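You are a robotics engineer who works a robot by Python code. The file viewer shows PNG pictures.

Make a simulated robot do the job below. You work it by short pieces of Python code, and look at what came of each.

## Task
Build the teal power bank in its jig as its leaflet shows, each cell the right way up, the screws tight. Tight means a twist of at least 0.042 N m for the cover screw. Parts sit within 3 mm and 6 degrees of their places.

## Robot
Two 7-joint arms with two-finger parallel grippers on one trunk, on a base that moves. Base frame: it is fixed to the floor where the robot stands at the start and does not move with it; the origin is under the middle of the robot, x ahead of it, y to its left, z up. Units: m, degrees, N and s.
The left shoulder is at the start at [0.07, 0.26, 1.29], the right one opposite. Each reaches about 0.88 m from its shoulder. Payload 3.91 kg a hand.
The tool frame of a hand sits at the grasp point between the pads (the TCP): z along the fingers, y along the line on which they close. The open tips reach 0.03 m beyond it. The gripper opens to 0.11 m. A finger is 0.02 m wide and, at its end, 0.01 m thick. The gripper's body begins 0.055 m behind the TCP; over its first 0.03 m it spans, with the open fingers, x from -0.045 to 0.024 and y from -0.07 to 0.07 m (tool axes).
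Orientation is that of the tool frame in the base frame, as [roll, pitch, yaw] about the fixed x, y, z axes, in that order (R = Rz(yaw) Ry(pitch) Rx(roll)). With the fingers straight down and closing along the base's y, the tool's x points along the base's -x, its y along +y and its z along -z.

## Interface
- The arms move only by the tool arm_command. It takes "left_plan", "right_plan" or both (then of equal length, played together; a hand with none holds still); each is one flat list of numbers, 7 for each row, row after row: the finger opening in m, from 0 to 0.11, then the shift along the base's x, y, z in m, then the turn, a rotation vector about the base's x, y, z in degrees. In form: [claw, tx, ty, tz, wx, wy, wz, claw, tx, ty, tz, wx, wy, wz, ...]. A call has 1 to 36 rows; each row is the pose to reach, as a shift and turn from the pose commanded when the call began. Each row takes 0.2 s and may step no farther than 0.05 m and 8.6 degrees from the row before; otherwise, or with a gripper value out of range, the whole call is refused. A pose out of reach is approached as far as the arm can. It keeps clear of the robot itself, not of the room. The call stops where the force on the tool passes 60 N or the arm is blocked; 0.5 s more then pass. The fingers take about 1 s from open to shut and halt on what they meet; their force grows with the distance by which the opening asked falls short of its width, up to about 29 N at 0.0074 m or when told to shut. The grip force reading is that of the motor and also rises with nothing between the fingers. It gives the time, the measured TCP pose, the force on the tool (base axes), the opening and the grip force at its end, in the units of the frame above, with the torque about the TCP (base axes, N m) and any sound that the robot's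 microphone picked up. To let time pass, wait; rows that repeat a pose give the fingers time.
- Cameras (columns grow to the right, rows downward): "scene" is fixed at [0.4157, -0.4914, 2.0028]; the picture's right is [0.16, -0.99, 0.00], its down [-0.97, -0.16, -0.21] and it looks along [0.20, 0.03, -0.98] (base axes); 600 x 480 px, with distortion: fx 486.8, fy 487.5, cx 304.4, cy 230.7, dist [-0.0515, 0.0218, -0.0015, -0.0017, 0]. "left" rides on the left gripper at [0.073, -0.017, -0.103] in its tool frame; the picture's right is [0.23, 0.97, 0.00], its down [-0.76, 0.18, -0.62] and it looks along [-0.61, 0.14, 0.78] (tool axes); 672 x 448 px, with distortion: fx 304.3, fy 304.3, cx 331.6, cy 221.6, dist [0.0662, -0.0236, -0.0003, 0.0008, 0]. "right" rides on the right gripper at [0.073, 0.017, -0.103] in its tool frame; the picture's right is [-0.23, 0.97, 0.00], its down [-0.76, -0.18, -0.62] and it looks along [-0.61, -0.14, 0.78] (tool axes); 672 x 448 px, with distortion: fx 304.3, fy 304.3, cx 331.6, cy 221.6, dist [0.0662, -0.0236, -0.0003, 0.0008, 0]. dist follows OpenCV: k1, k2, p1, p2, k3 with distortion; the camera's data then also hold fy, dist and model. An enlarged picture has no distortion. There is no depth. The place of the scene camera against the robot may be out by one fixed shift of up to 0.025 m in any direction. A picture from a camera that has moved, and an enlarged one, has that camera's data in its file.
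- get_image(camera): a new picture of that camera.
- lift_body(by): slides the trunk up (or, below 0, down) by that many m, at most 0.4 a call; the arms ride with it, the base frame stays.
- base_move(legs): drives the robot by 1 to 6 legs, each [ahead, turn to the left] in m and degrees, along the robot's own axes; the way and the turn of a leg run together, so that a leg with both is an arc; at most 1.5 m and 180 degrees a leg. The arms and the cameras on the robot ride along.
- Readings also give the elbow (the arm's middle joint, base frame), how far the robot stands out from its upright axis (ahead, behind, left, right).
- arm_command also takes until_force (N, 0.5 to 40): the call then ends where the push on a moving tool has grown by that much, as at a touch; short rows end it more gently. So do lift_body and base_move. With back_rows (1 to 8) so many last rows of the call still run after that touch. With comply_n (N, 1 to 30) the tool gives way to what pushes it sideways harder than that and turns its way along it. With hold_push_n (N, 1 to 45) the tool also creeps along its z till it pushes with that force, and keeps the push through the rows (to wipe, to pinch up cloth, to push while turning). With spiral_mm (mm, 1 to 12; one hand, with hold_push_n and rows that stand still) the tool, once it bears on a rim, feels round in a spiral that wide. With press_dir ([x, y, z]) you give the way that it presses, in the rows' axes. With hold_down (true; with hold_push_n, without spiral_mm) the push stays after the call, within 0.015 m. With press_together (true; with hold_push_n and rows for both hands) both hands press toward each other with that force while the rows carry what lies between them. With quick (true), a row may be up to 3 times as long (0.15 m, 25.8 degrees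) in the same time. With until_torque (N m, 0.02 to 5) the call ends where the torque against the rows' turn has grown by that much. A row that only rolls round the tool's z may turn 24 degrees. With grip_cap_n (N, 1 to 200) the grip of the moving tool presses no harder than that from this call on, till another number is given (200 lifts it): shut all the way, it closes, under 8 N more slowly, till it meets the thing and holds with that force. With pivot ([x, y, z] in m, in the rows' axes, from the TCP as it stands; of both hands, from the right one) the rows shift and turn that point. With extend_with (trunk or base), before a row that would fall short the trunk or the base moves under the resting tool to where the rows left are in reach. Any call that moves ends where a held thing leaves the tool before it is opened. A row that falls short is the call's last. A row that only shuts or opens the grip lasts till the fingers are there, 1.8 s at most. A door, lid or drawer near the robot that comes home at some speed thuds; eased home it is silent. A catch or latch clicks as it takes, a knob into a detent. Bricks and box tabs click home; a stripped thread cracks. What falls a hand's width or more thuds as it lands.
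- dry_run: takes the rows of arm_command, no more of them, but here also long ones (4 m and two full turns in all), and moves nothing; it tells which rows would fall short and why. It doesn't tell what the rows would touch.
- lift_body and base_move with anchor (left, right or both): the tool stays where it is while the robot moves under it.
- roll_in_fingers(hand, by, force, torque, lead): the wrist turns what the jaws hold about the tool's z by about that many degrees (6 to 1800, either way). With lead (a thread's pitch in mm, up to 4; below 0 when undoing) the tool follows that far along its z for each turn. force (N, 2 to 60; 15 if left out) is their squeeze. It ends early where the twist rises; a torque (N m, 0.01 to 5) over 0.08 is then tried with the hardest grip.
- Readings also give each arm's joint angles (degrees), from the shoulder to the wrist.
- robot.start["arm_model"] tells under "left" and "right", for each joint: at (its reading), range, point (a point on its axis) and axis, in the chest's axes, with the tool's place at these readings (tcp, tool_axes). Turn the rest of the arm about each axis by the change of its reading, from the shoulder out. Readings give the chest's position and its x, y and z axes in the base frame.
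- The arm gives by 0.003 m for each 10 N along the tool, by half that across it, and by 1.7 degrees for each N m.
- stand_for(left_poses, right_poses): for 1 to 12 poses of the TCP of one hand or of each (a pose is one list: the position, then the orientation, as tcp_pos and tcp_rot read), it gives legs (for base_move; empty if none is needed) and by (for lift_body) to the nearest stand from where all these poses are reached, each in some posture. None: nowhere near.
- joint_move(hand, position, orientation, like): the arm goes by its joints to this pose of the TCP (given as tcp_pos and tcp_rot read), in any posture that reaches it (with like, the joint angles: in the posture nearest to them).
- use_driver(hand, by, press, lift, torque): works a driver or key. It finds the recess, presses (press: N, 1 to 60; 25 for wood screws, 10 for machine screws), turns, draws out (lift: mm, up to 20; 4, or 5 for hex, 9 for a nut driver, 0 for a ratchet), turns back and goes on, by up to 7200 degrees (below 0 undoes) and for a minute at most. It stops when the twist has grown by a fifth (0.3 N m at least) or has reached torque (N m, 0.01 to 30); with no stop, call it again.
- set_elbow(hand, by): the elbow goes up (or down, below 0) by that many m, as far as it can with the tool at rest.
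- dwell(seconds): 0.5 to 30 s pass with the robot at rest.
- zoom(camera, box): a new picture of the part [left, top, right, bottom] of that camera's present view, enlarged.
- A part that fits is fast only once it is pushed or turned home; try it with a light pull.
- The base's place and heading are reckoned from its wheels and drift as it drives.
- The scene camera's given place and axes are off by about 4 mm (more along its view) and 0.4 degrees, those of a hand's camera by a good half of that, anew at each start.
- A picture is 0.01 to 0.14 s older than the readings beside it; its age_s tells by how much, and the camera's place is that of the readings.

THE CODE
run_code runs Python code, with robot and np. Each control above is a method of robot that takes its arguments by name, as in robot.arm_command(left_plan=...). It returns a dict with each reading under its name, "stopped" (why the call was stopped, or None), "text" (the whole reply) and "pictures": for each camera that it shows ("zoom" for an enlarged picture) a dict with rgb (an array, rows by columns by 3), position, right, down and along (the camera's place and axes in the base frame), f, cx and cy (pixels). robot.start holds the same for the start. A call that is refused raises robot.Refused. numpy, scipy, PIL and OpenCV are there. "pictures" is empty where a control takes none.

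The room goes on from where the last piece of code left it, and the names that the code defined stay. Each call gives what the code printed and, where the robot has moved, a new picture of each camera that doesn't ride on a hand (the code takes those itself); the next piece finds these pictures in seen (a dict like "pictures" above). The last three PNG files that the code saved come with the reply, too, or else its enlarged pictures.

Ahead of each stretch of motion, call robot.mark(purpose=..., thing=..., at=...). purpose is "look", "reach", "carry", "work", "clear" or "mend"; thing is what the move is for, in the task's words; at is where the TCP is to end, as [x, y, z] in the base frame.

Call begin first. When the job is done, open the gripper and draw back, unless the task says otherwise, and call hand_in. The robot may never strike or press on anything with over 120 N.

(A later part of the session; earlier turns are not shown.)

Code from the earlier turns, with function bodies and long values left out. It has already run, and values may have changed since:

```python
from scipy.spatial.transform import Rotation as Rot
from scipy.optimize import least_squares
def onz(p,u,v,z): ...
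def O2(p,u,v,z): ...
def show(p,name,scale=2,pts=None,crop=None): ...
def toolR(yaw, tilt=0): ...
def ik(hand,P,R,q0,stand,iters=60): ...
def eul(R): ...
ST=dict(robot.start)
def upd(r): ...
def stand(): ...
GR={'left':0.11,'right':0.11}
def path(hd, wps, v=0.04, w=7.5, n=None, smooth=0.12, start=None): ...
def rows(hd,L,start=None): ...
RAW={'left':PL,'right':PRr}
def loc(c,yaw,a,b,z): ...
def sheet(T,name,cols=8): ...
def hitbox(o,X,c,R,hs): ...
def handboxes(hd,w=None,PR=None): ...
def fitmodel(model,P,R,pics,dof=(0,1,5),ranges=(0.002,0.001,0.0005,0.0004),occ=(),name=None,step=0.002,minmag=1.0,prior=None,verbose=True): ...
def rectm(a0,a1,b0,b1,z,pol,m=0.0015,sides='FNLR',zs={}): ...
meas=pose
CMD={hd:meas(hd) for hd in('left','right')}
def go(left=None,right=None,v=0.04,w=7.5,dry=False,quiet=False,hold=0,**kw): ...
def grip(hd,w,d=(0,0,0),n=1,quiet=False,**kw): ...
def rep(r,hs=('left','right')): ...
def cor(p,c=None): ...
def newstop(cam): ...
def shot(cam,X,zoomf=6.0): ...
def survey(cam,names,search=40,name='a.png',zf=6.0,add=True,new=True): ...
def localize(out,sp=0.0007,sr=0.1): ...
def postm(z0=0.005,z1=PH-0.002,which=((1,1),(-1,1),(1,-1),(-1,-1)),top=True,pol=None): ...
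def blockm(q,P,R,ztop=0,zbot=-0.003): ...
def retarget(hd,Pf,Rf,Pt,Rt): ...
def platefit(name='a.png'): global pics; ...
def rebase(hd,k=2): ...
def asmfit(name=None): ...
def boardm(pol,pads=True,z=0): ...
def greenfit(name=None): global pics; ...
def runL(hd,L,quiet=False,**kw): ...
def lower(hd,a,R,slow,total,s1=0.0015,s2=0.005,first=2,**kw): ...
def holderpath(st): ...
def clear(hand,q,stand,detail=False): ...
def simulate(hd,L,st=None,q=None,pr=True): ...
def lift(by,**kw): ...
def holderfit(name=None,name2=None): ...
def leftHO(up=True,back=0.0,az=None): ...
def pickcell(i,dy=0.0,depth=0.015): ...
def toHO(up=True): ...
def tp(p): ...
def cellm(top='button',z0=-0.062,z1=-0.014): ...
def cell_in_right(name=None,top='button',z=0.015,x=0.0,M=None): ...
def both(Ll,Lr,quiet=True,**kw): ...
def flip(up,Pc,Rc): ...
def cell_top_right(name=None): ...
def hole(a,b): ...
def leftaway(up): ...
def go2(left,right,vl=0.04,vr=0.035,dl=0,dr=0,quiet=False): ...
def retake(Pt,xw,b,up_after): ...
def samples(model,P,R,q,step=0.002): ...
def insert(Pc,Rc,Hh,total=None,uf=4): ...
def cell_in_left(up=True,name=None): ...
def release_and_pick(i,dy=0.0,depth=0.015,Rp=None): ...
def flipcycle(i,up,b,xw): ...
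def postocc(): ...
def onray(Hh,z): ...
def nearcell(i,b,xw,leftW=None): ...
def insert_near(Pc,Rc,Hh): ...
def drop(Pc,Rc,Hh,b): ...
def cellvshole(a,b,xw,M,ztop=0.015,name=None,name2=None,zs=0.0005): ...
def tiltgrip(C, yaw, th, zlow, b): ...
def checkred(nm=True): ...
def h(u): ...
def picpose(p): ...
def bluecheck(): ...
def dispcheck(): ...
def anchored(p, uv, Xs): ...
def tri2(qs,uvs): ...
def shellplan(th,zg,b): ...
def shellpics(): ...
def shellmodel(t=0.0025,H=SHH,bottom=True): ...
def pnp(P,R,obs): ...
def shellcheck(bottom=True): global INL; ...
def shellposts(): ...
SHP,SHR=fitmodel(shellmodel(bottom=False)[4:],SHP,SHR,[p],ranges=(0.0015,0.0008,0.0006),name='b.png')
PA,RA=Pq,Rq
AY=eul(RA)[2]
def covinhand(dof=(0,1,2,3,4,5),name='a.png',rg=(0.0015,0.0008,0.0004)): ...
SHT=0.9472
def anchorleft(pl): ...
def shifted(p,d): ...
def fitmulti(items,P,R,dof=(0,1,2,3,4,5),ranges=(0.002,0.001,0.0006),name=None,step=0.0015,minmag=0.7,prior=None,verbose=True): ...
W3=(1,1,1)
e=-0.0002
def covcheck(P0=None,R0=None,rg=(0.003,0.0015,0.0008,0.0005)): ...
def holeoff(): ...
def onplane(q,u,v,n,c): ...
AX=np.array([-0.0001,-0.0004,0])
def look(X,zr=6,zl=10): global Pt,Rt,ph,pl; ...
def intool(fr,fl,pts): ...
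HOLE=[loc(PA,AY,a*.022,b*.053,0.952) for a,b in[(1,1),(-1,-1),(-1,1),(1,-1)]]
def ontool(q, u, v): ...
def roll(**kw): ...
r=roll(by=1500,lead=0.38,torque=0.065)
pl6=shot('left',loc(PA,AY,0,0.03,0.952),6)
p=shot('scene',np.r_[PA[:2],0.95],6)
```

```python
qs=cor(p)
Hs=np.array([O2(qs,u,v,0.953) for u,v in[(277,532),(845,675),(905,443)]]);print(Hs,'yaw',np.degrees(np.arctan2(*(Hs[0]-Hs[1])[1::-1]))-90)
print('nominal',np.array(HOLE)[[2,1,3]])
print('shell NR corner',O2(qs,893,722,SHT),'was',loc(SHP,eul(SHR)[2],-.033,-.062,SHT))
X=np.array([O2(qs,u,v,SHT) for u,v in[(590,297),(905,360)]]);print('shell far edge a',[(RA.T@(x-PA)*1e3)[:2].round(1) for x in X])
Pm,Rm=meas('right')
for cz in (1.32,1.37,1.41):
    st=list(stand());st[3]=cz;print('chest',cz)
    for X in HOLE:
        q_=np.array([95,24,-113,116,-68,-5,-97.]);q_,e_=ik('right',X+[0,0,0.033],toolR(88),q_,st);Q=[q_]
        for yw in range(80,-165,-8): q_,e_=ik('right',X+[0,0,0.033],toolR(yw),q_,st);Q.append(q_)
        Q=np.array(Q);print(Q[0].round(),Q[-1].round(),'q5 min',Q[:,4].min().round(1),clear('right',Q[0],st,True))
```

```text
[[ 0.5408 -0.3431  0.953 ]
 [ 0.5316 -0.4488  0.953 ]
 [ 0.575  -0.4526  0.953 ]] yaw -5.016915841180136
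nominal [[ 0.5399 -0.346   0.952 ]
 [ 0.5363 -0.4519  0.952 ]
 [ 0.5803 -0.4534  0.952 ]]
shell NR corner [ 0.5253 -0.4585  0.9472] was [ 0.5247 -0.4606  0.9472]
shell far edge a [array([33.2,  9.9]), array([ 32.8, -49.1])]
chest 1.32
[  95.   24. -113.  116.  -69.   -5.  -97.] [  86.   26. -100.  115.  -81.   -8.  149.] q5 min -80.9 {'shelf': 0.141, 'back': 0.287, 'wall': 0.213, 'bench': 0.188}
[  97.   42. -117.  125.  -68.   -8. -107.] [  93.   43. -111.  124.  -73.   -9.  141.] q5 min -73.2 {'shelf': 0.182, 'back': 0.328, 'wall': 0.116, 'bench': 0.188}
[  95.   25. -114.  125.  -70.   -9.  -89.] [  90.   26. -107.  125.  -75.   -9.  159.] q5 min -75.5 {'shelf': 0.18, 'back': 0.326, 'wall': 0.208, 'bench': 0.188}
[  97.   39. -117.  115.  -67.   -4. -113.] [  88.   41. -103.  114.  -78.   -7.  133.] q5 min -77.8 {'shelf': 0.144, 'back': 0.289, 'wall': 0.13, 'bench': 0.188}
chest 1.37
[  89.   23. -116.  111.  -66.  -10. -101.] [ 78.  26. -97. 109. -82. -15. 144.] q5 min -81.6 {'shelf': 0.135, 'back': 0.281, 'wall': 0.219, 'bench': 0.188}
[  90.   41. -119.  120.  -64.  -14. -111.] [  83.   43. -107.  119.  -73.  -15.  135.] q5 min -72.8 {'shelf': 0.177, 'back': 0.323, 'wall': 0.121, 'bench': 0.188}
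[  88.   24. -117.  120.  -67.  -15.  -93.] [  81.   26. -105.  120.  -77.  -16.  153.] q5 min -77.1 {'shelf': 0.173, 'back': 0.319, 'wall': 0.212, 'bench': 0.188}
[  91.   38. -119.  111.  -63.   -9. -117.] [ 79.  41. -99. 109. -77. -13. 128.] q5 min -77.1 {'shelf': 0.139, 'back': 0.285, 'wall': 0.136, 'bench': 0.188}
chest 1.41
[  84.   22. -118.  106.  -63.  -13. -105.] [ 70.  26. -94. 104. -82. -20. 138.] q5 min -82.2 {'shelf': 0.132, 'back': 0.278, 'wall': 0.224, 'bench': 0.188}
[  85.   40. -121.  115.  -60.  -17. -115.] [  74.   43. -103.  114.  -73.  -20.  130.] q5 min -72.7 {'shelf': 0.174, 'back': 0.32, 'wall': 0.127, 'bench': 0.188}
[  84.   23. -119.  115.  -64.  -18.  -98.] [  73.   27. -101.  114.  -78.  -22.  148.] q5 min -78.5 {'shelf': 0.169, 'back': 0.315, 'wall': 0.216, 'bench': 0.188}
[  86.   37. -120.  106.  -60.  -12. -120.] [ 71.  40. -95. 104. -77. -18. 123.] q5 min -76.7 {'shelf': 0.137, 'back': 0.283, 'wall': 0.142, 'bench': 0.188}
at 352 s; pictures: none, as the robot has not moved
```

```python
Pm,Rm=meas('right');CMD['right']=(Pm-[0.0015,0,0],toolR(-162.4));RQ=toolR(-90+AY)
Gq=loc(PA,AY,-0.0035,-0.040,0.970)
w=[(CMD['right'][0]+[0,0,0.014],None,0.02),(Gq+[0,0.005,0.03],RQ,0.09),(Gq+[0,0,0.018],RQ,0.09),(Gq,RQ,0.09)]
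L=path('right',w,0.02,start=CMD['right']);simulate('right',L);print(len(L))
for P_,R_,g_ in L: print((P_-[PA[0],PA[1],0.03]).round(3),round(g_,3),end=' ')
print(robot.dry_run(right_plan=rows('right',L,CMD['right']))['text'])
```

```text
sim right [  84.   41. -101.  119.  -79.  -11.   70.] err 0.0000 min margin 0 {'shelf': 0.138, 'back': 0.284, 'wall': 0.121, 'bench': 0.173}
14
[0.022 0.052 0.957] 0.015 [0.021 0.049 0.964] 0.022 [0.019 0.041 0.966] 0.029 [0.016 0.032 0.967] 0.036 [0.013 0.023 0.967] 0.044 [0.01  0.014 0.968] 0.051 [0.008 0.005 0.968] 0.058 [ 0.005 -0.004  0.969] 0.065 [ 0.002 -0.013  0.969] 0.073 [-0.001 -0.022  0.969] 0.08 [-0.004 -0.031  0.969] 0.087 [-0.005 -0.038  0.959] 0.09 [-0.005 -0.04   0.945] 0.09 [-0.005 -0.04   0.94 ] 0.09 every row is in reach
at 352 s; pictures: scene
```

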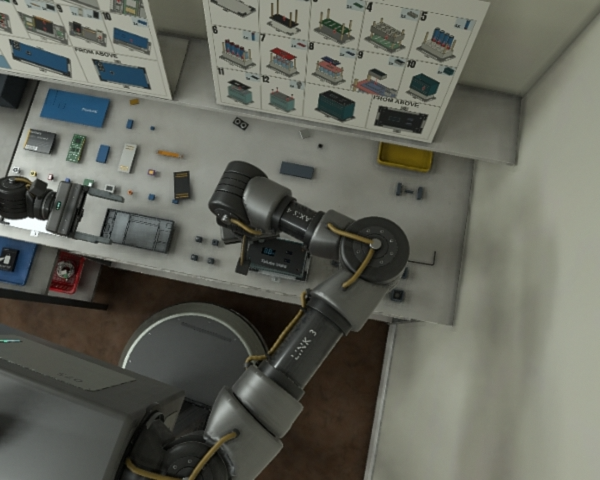

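```python
robot.mark(purpose='mend',thing='black cover',at=[float(x) for x in Gq])
r=runL('right',L)
newstop('right');newstop('left');show(RAW['right'],'a.png',2)
pl6=shot('left',loc(PA,AY,0,0.03,0.952),6);show(pl6,'b.png',2)
pl=shot('left',HOLE[0],14);show(pl,'c.png',2)
```

```text
right meas-cmd [ 2.57 -0.72  1.   -0.7   0.12  0.04]
t 354.9 stopped: None
  right [0.5578, -0.4403, 0.971] [179.9, -0.7, -91.9] F [-0.3, 0.7, 0.8] M [-0.01, 0.0, -0.02] w 0.0904 g 0.0
     q [94.4, 37.5, -117.9, 118.8, -66.6, -8.8, 71.5] {'shelf': 0.159, 'back': 0.305, 'wall': 0.135, 'bench': 0.174}
at 355 s; pictures: scene, a.png, b.png, c.png
```

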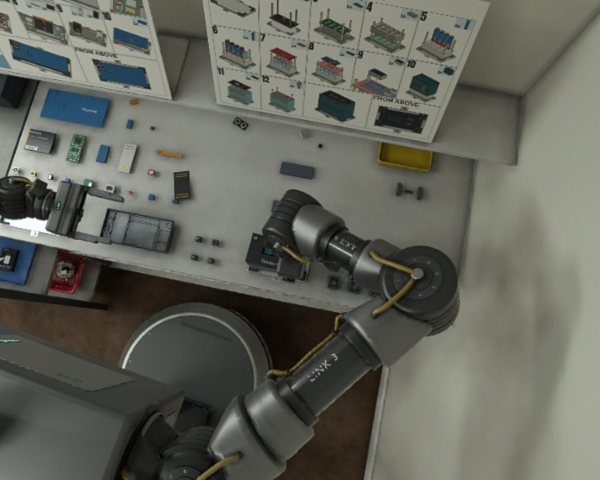

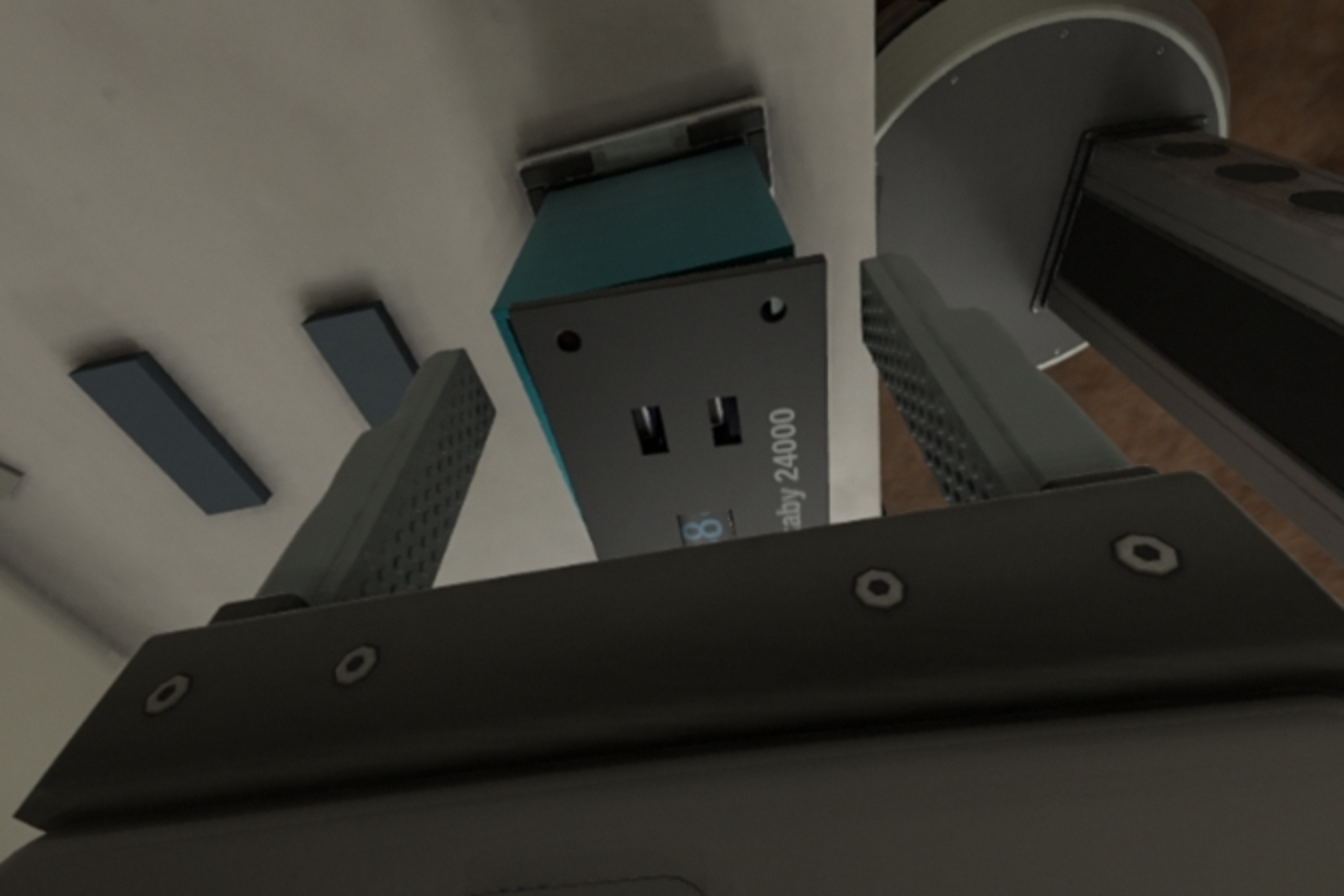

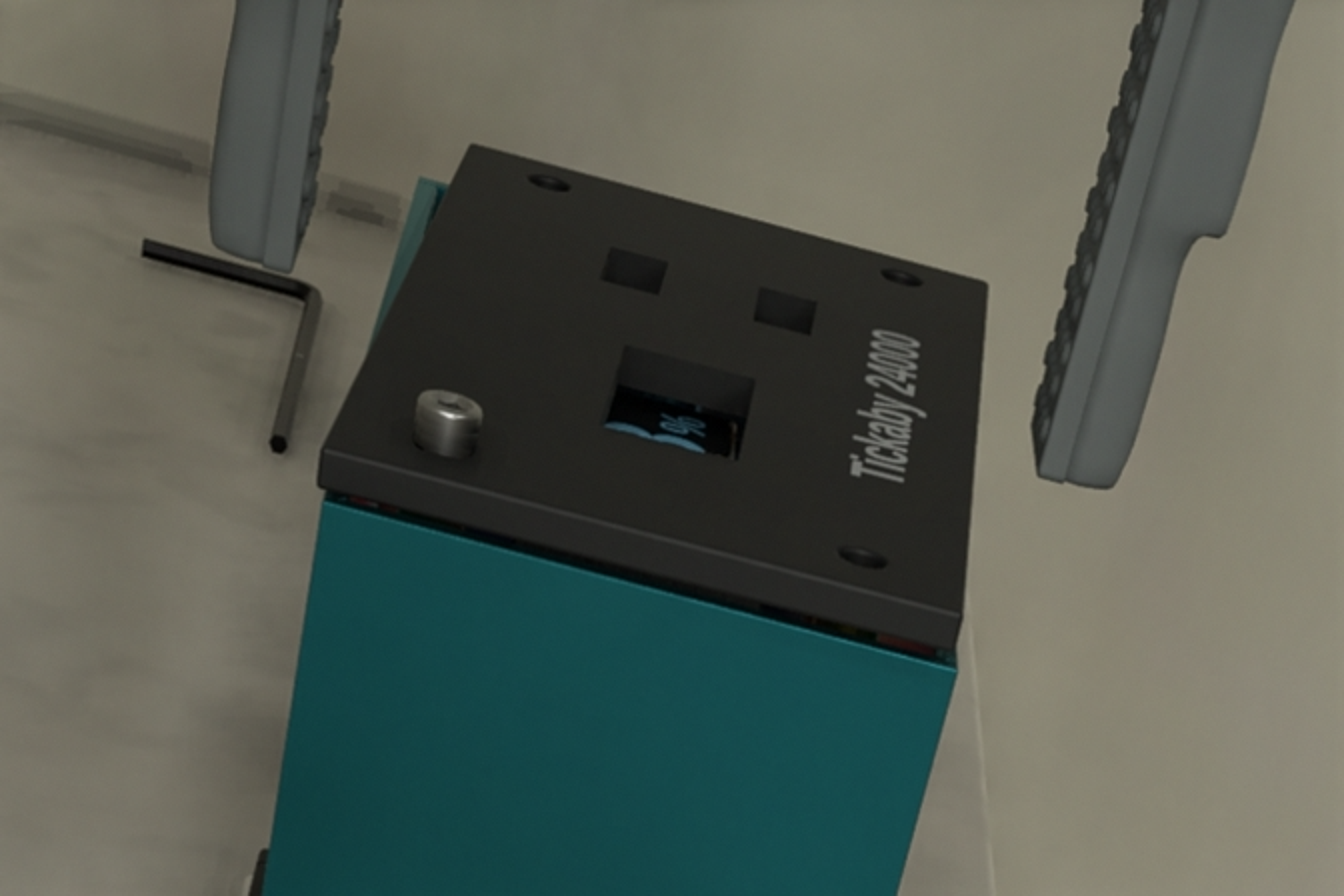

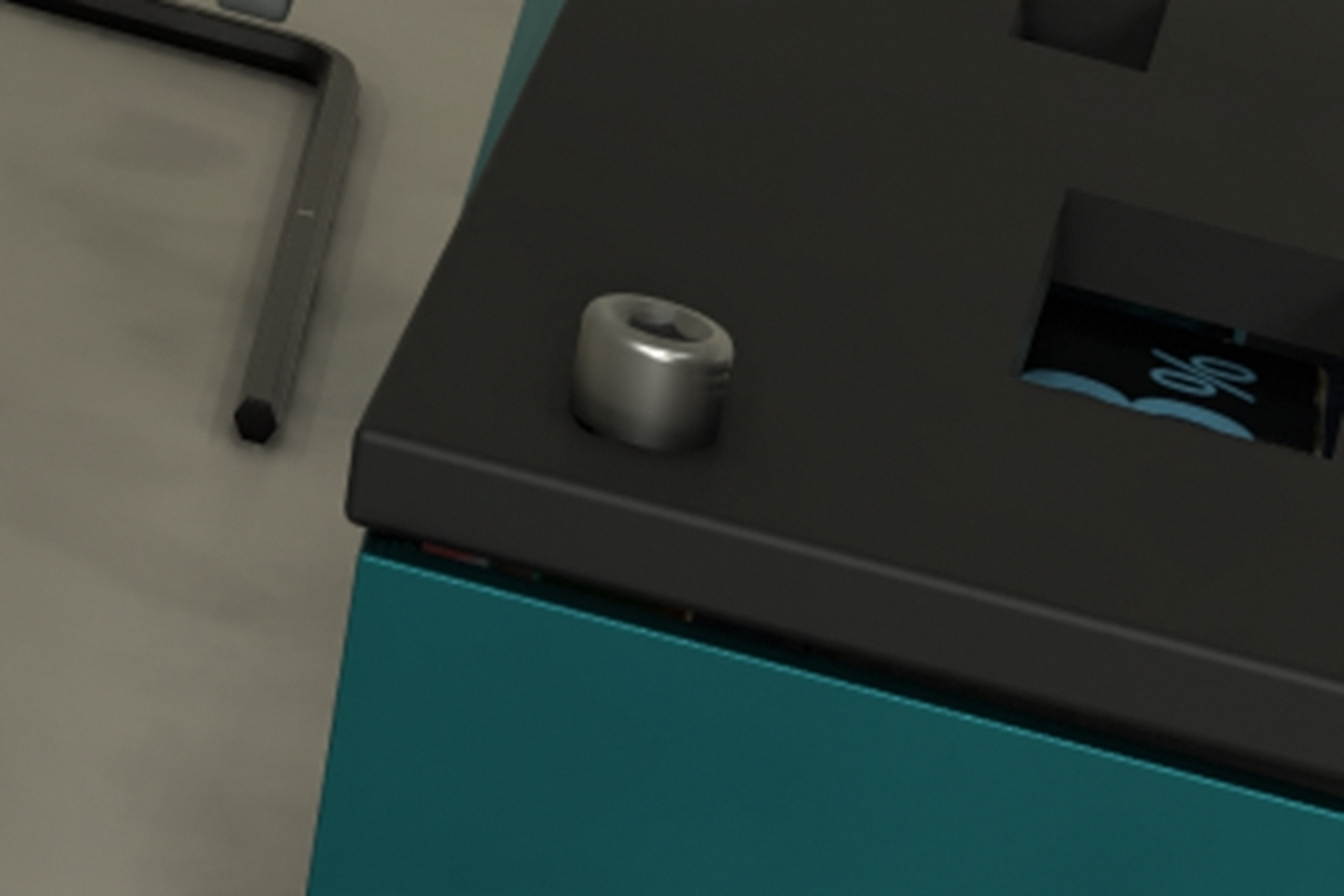

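```python
p=shot('scene',np.r_[PA[:2],0.95],6);show(p,'c.png',2)
ql=cor(pl6);qs=cor(p);qr=cor(RAW['right'])
# shell pose from the left view (top corners of its left wall, far right corner) 
S1=O2(ql,325,500,SHT);S2=O2(ql,957,668,SHT);S3=O2(ql,419,179,SHT);print('shell corners',[(RA.T@(x-PA)*1e3)[:2].round(1) for x in(S1,S2,S3)])
def onb(q,u,v,b):
    d=O2(q,u,v,0)-q['position'];n=RA[:,1];X=q['position']+d*(b+n@PA-n@q['position'])/(n@d);return (RA.T@(X-PA)*1e3).round(2)
q14=cor(pl)
print('shell FL top',onb(q14,362,552,0.0635),'cover FL bottom',onb(q14,347,518,0.0615),'cover FL top',onb(q14,357,428,0.0615),'head top',onb(q14,659,325,0.053),'head bottom front',onb(q14,648,449,0.0565))
print('shell NL top',onb(ql,957,668,0.064),'cover NL bottom',onb(ql,956,652,0.065),'cover NL top',onb(ql,962,613,0.065))
```

```text
shell corners [array([34.3, 60.3]), array([-31.6,  60.4]), array([ 34. , -62.9])]
shell FL top [34.21 63.5  92.14] cover FL bottom [35.13 61.5  92.66] cover FL top [35.28 61.5  96.17] head top [ 23.7   53.   100.61] head bottom front [23.21 56.5  96.83]
shell NL top [-31.19  64.    92.32] cover NL bottom [-30.55  65.    94.06] cover NL top [-30.1   65.    97.71]
at 355 s; pictures: c.png
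```

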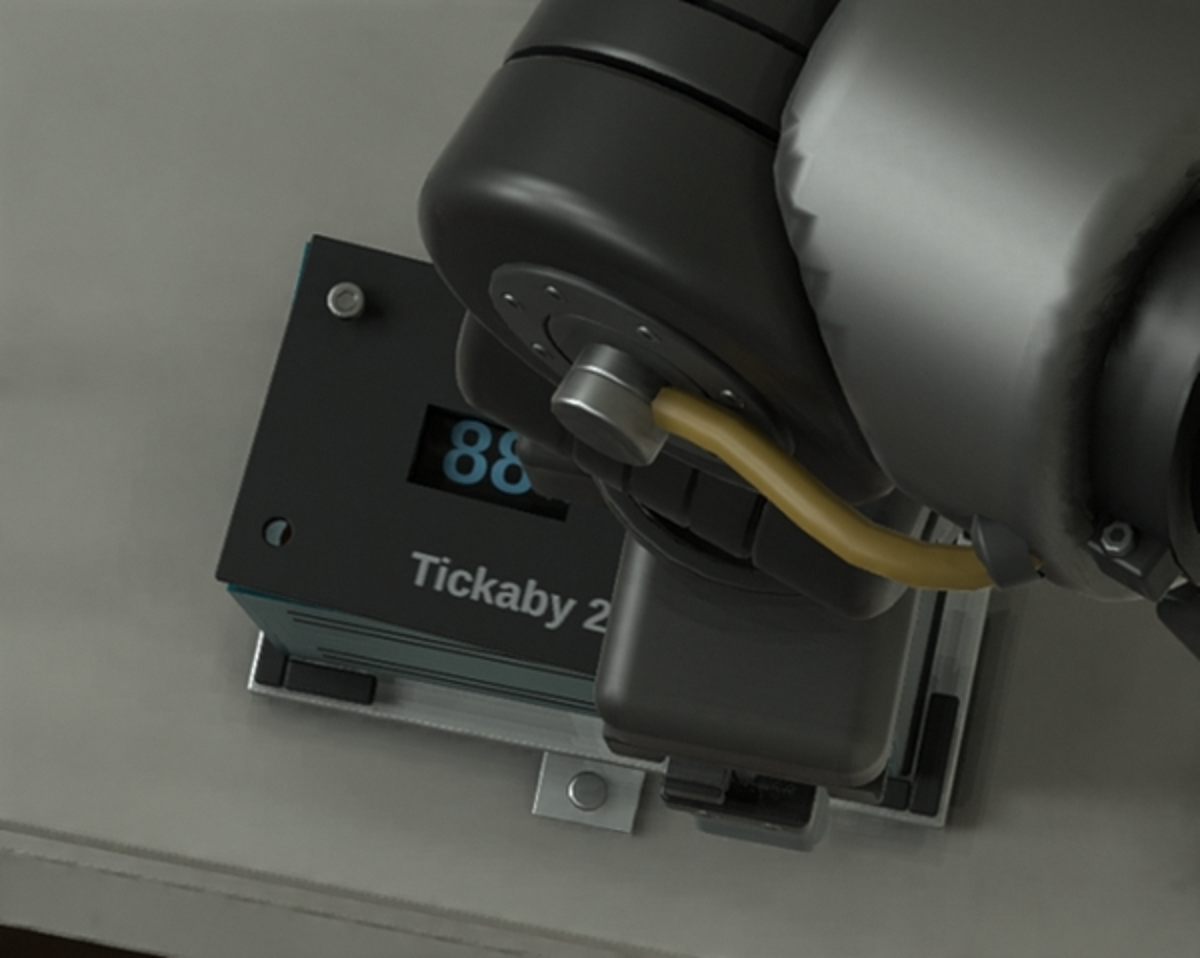

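```python
Pt,Rt=picpose(RAW['right']);A_=O2(qr,492,311,SHT);B_=O2(qr,794,247,SHT);Cs=(A_+B_)/2
print('shell right end',(RA.T@(Cs-PA)*1e3).round(1),np.linalg.norm(A_-B_),'tool',(RA.T@(Pt+Rt@(AX+[0,0,0.025])-PA)*1e3).round(1))
da=(RA.T@(Cs-(Pt+Rt@(AX+[0,0,0.025]))))[0];print(da)
P0,R0=CMD['right'];R1=Rot.from_rotvec([0.6,-0.1,0],degrees=True).as_matrix()@R0;P1=P0+[da-0.0003,0,0]
L=[(P0+(P1-P0)*0.5,R1,0.083),(P1,R1,0.078),(P1,R1,0.0)]
r=runL('right',L,grip_cap_n=6)
newstop('right');newstop('left');show(RAW['right'],'a.png',2)
pl6=shot('left',loc(PA,AY,0,0.03,0.952),6);show(pl6,'b.png',2)
p=shot('scene',np.r_[PA[:2],0.95],6);show(p,'c.png',2)
```

```text
shell right end [ -0.3 -60.2  91.2] 0.06566273644477073 tool [ -1.1 -41.1  90.5]
0.0007925813387779832
right meas-cmd [ 1.98 -0.22  1.7  -0.69  0.3  -0.06]
t 357.0 stopped: None
  right [0.5577, -0.4398, 0.9717] [179.8, -0.1, -92.0] F [0.0, -0.4, 0.1] M [0.01, 0.01, 0.02] w 0.0659 g 7.3
     q [94.2, 37.8, -117.7, 118.7, -66.3, -8.7, 71.2] {'shelf': 0.159, 'back': 0.305, 'wall': 0.134, 'bench': 0.173}
at 357 s; pictures: scene, a.png, b.png, c.png
```

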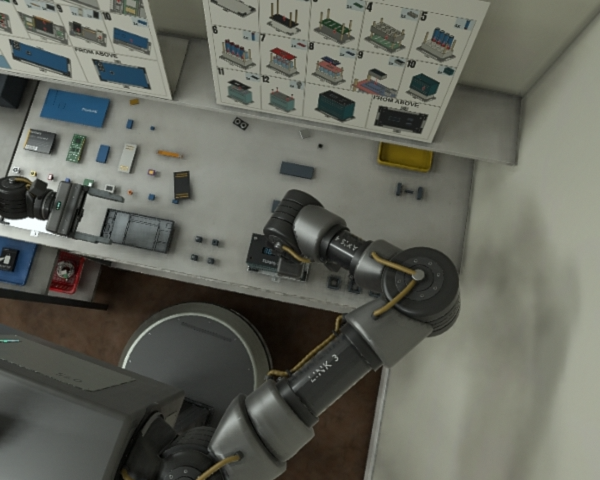

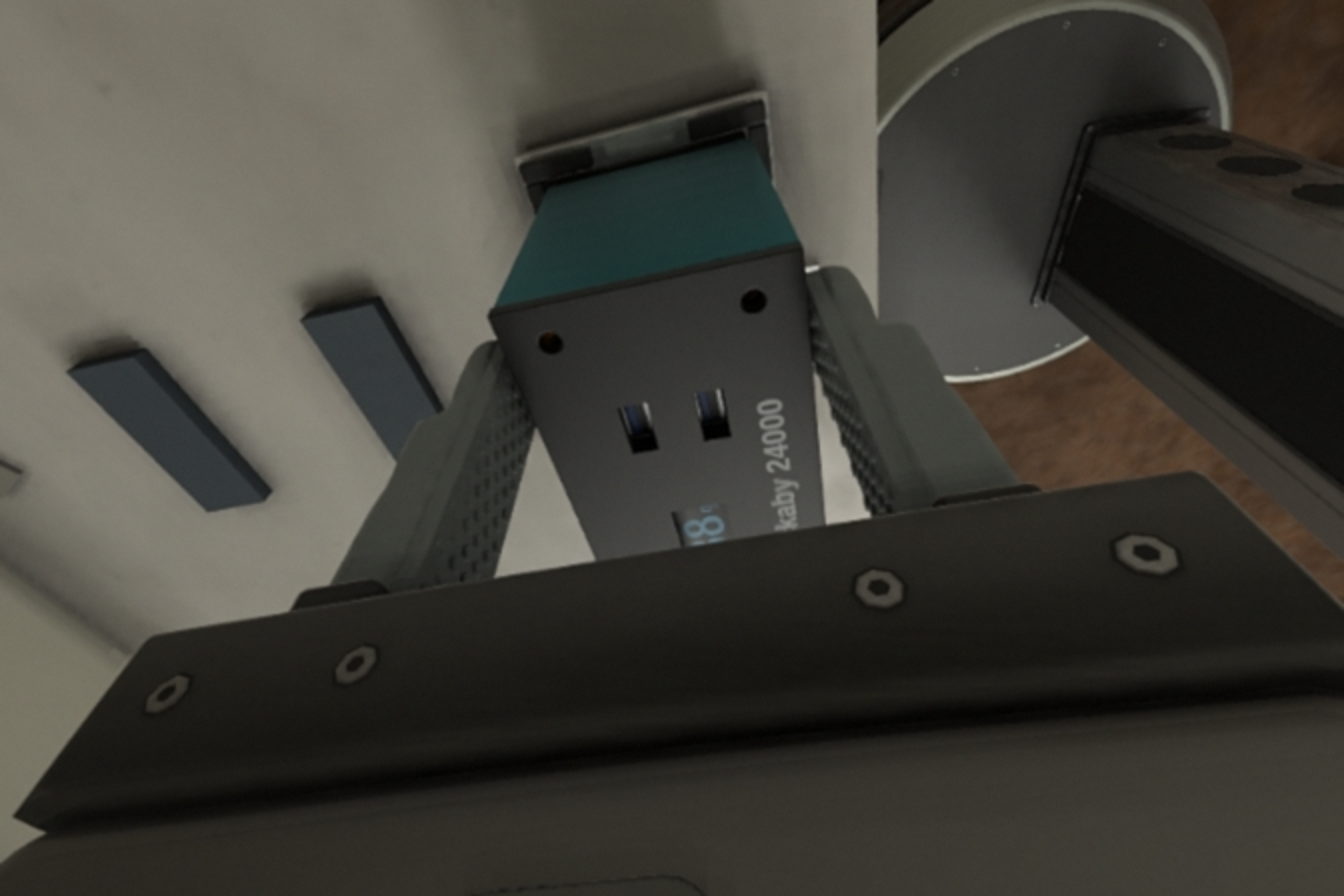

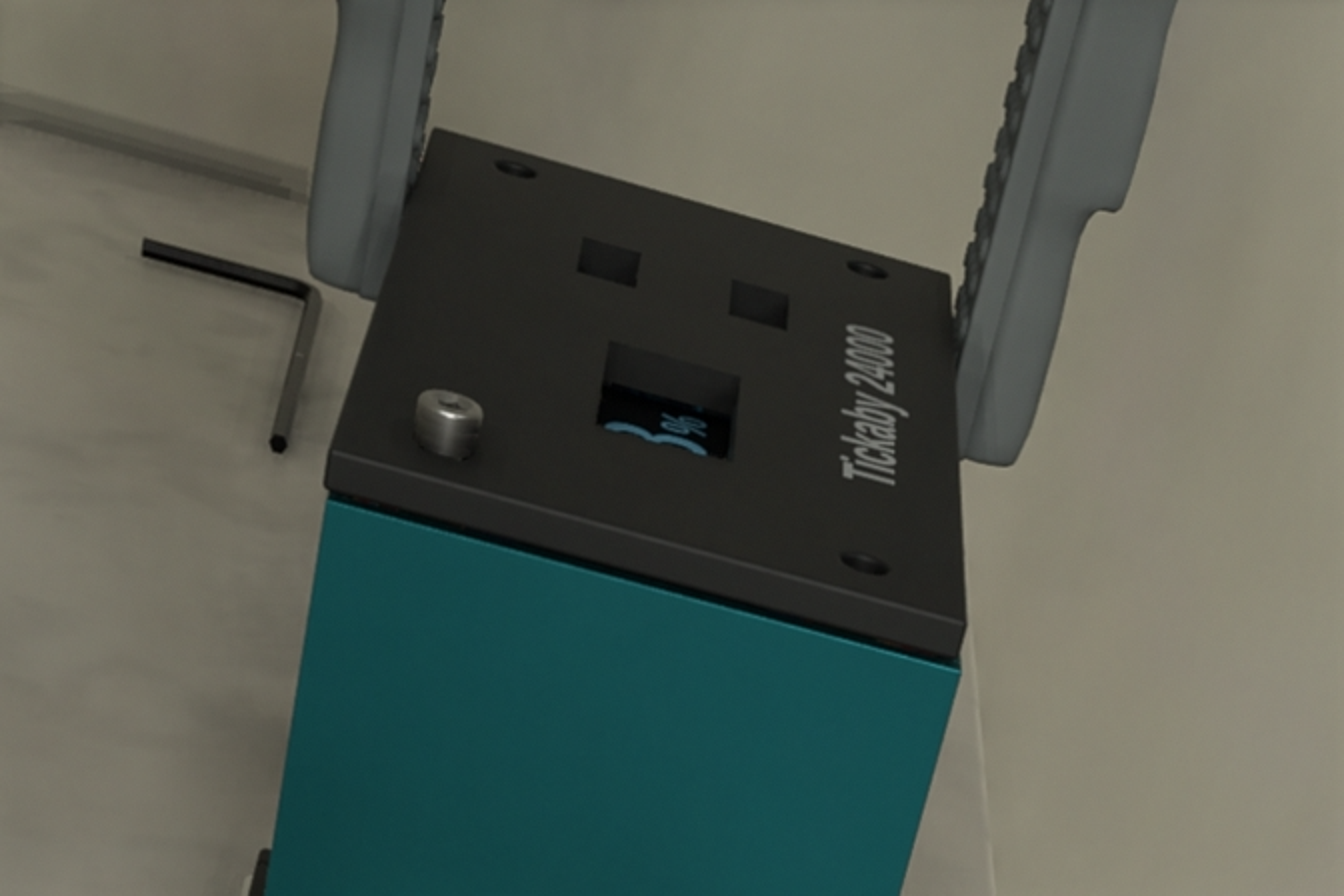

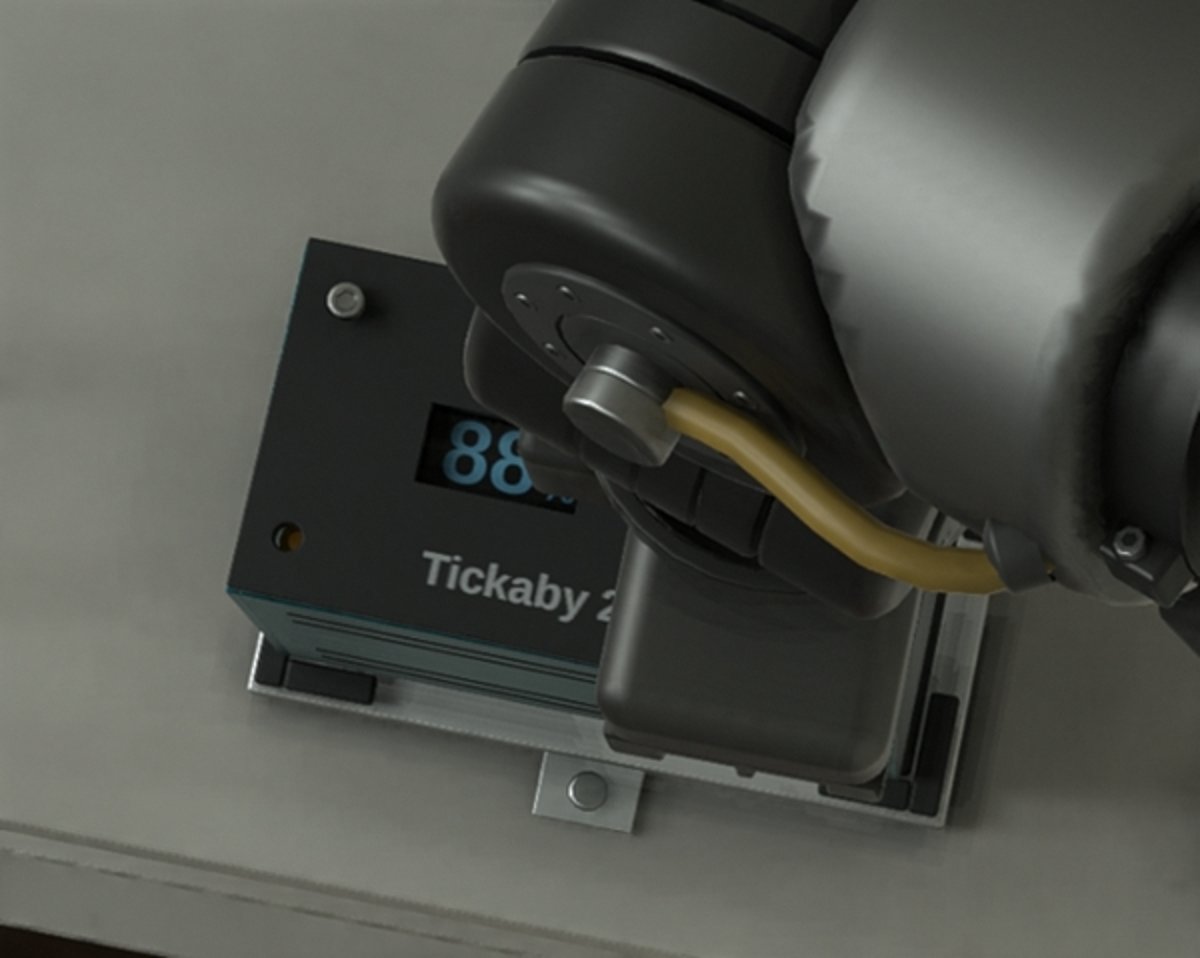

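```python
def bright(p,g=2.0): return np.clip(p['rgb'].astype(float)*g,0,255).astype(np.uint8)
T=[]
for X in (HOLE[1],HOLE[3]):
    p_=shot('right',X,12);T.append(bright(p_))
pe=shot('right',loc(PA,AY,0,-0.062,0.948),4.5);T.append(bright(pe,1.6))
pn=shot('scene',HOLE[2],30);b_=np.zeros((448,672,3),np.uint8);b_[:448,:600]=bright(pn)[:448];T.append(b_)
sheet(T,'a.png',2)
covS2=[('seg',(.033,.04,e),(.033,.061,e),(1,0,0),W3),('seg',(-.031,.062,e),(.031,.062,e),(0,1,0),W3),('circ',(-.022,.053,0),0.0026,None)]
Pc,Rc_=fitmodel(covS2,np.r_[PA[:2],0.952],RA,[p],ranges=(0.0015,0.0008,0.0005),name='b.png',minmag=0.4,step=0.001);print((RA.T@(Pc-PA)*1e3).round(2),eul(Rc_)[2]-AY)
ql=cor(pl6)
for nm,uv,b in [('shell FL',(329,500),.0635),('shell NL',(961,672),.0635),('cover FL',(331,450),.0625),('cover NL',(966,625),.0625),('cover FR',(434,128),-.0615),('cover NR',(950,274),-.0615)]: print(nm,onb(ql,*uv,b))
Xs=O2(cor(p),345,300,0.9562);print('screw 1',(RA.T@(Xs-PA)*1e3).round(2))
```

```text
fit [ 0.5599 -0.3991  0.952 ] rpy [ 0.    0.   -2.58] n 107 med 0.016 mm sd [0.12 0.04 0.12] 
   per edge {0: -0.01, 1: -0.0, 2: -0.2}
[-0.18  0.63 96.  ] -0.6391719122158597
shell FL [33.61 63.5  92.3 ]
shell NL [-31.91  63.5   91.91]
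cover FL [34.19 62.5  96.46]
cover NL [-31.26  62.5   95.99]
cover FR [ 32.97 -61.5   97.25]
cover NR [-32.51 -61.5   97.17]
screw 1 [ 22.45  52.54 100.2 ]
at 357 s; pictures: a.png, b.png
```

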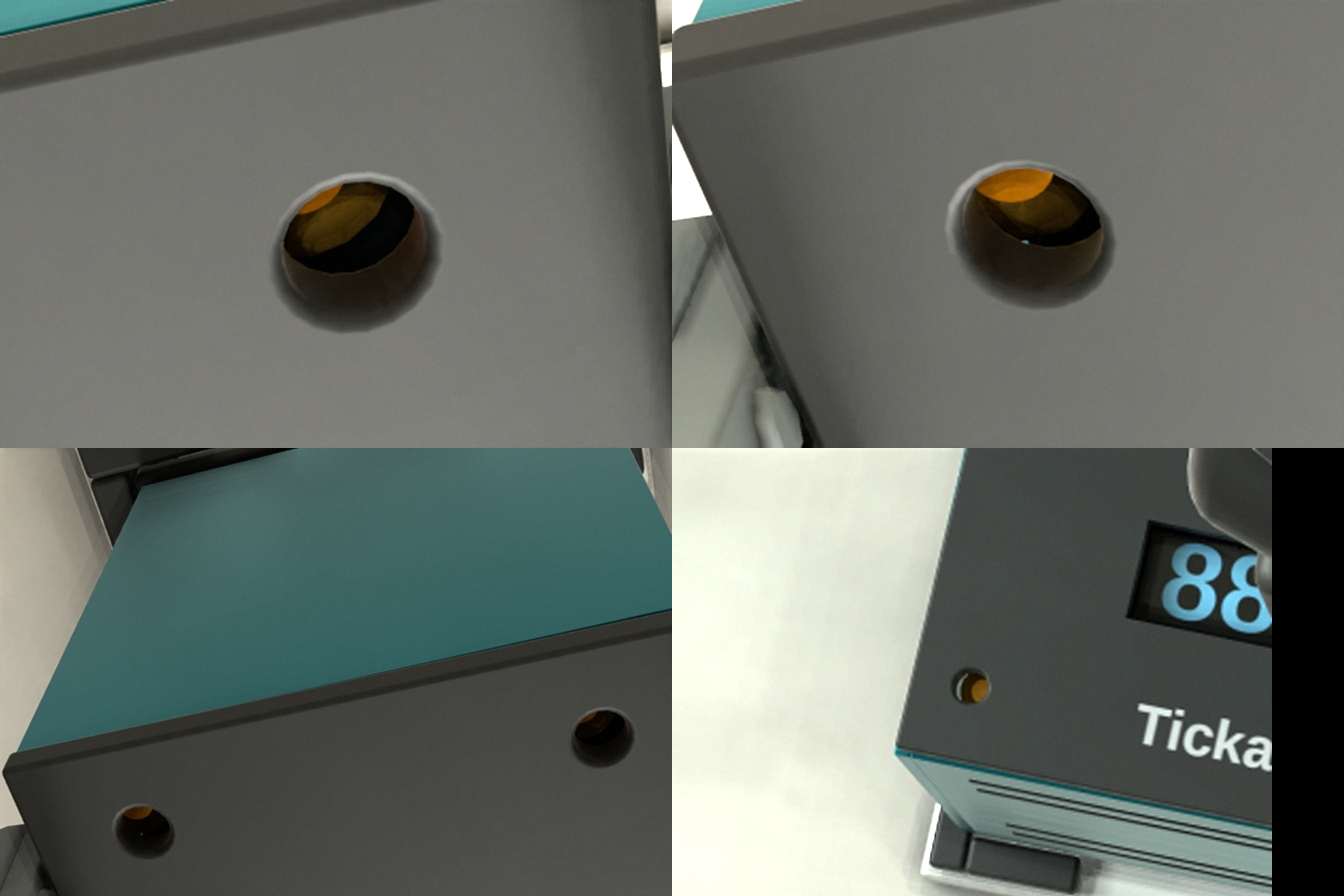

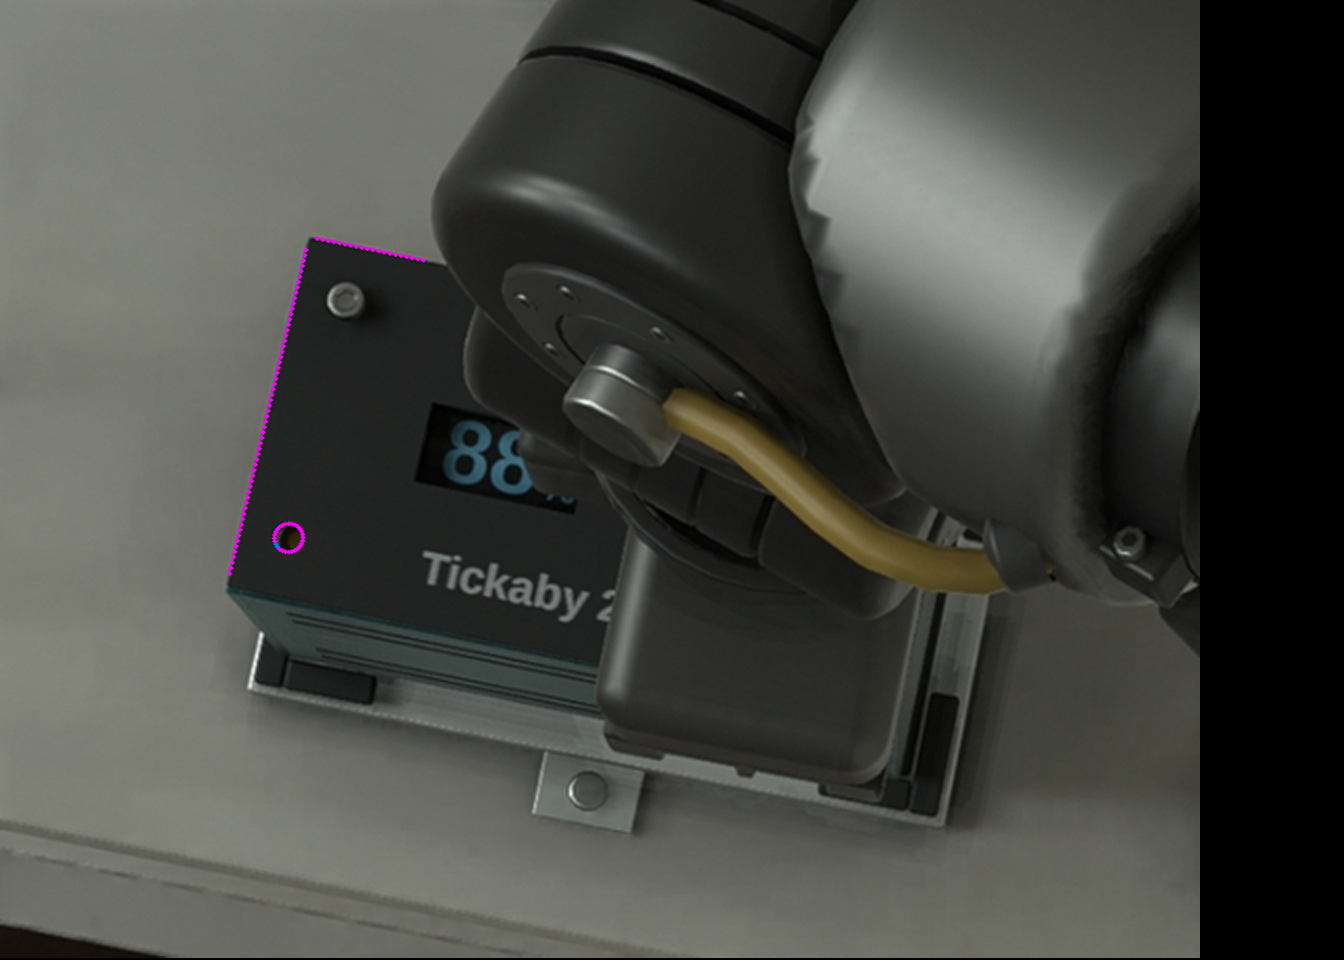

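```python
def circ3(q,uv,z,r):
    X=np.array([onz(q,u,v,z) for u,v in uv])[:,:2];s=least_squares(lambda c:np.linalg.norm(X-c,axis=1)-r,X.mean(0)+[0,-0.002 if len(uv)>4 or r<0.002 else 0],x_scale=1e-3);return np.r_[s.x,z]
pNR=shot('right',HOLE[1],12);pFR=shot('right',HOLE[3],12)
for nm,p_,ho,pi,po in [('NR',pNR,[(272,255),(355,331),(440,248),(368,173)],[(298,212),(318,211),(335,200),(342,185)],[(285,238),(315,252),(350,240),(378,213),(386,192)]),('FR',pFR,[(274,235),(372,308),(444,245),(345,160)],[(304,183),(320,198),(345,202),(370,192),(381,175)],[(303,200),(330,224),(365,236),(395,228),(413,208)])]:
    q_=cor(p_);Hc=circ3(q_,ho,0.9528,0.00285);Ci=circ3(q_,pi,0.9477,0.00172);Co=circ3(q_,po,0.9477,0.0035)
    print(nm,'hole',(RA.T@(Hc-PA)*1e3)[:2].round(2),'post-hole',(RA.T@(Ci-Hc)*1e3)[:2].round(2),(RA.T@(Co-Hc)*1e3)[:2].round(2))
qr=cor(RAW['right']);qe=cor(pe)
print('shell right wall b',(RA.T@(onz(qe,600,175,SHT)-PA)*1e3).round(2),'cover right edge',(RA.T@(onz(qe,600,198,0.9528)-PA)*1e3).round(2))
show(pe,'a.png',2)
```

```text
NR hole [-22.43 -52.21] post-hole [ 1.21 -1.12] [ 0.96 -1.56]
FR hole [ 21.12 -52.71] post-hole [ 1.4  -0.62] [ 0.46 -1.05]
shell right wall b [-24.04 -60.47  91.2 ] cover right edge [-23.43 -60.74  96.8 ]
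at 357 s; pictures: a.png
```

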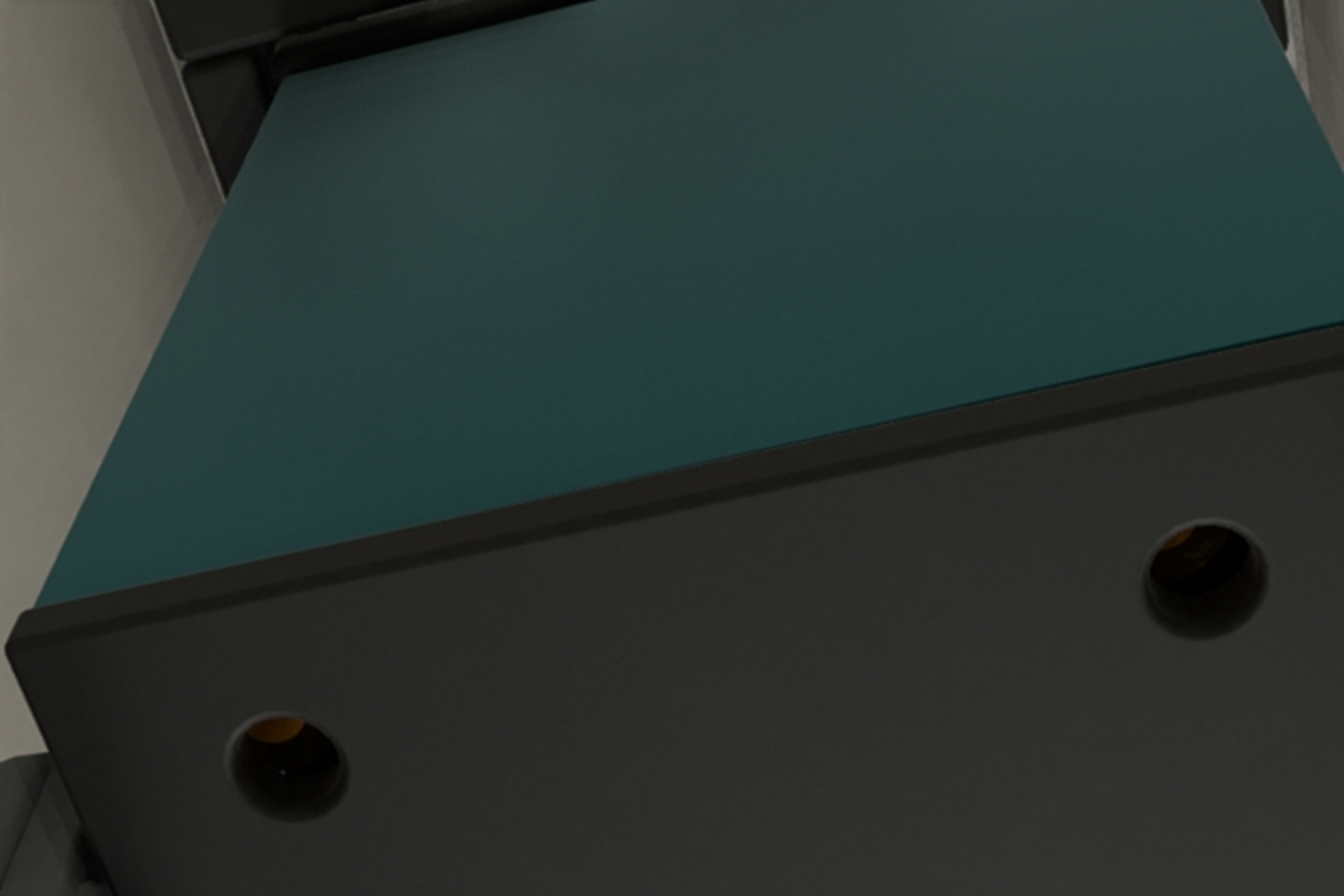

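```python
print(ST['right_tcp_pos'],ST['right_tcp_rot'],ST['right_ft_force'],ST['right_width'],ST['right_grip_force'])
print(CMD['right'][0],eul(CMD['right'][1]),GR)
newstop('right');newstop('left')
p1=shot('scene',np.r_[PA[:2],0.95],6);p2=shot('left',loc(PA,AY,0,0.0,0.945),6);p3=shot('right',loc(PA,AY,0,-0.04,0.95),3)
show(p1,'a.png',2);show(p2,'b.png',2);show(p3,'c.png',2)
```

```text
[0.5577, -0.4398, 0.9717] [179.8, -0.1, -92.0] [0.0, -0.4, 0.1] 0.0659 7.3
[ 0.5557 -0.4396  0.97  ] [np.float64(-179.92037023947933), np.float64(0.6030417360208505), np.float64(-91.9399715879956)] {'left': np.float64(0.084), 'right': 0.0}
at 357 s; pictures: a.png, b.png, c.png
```

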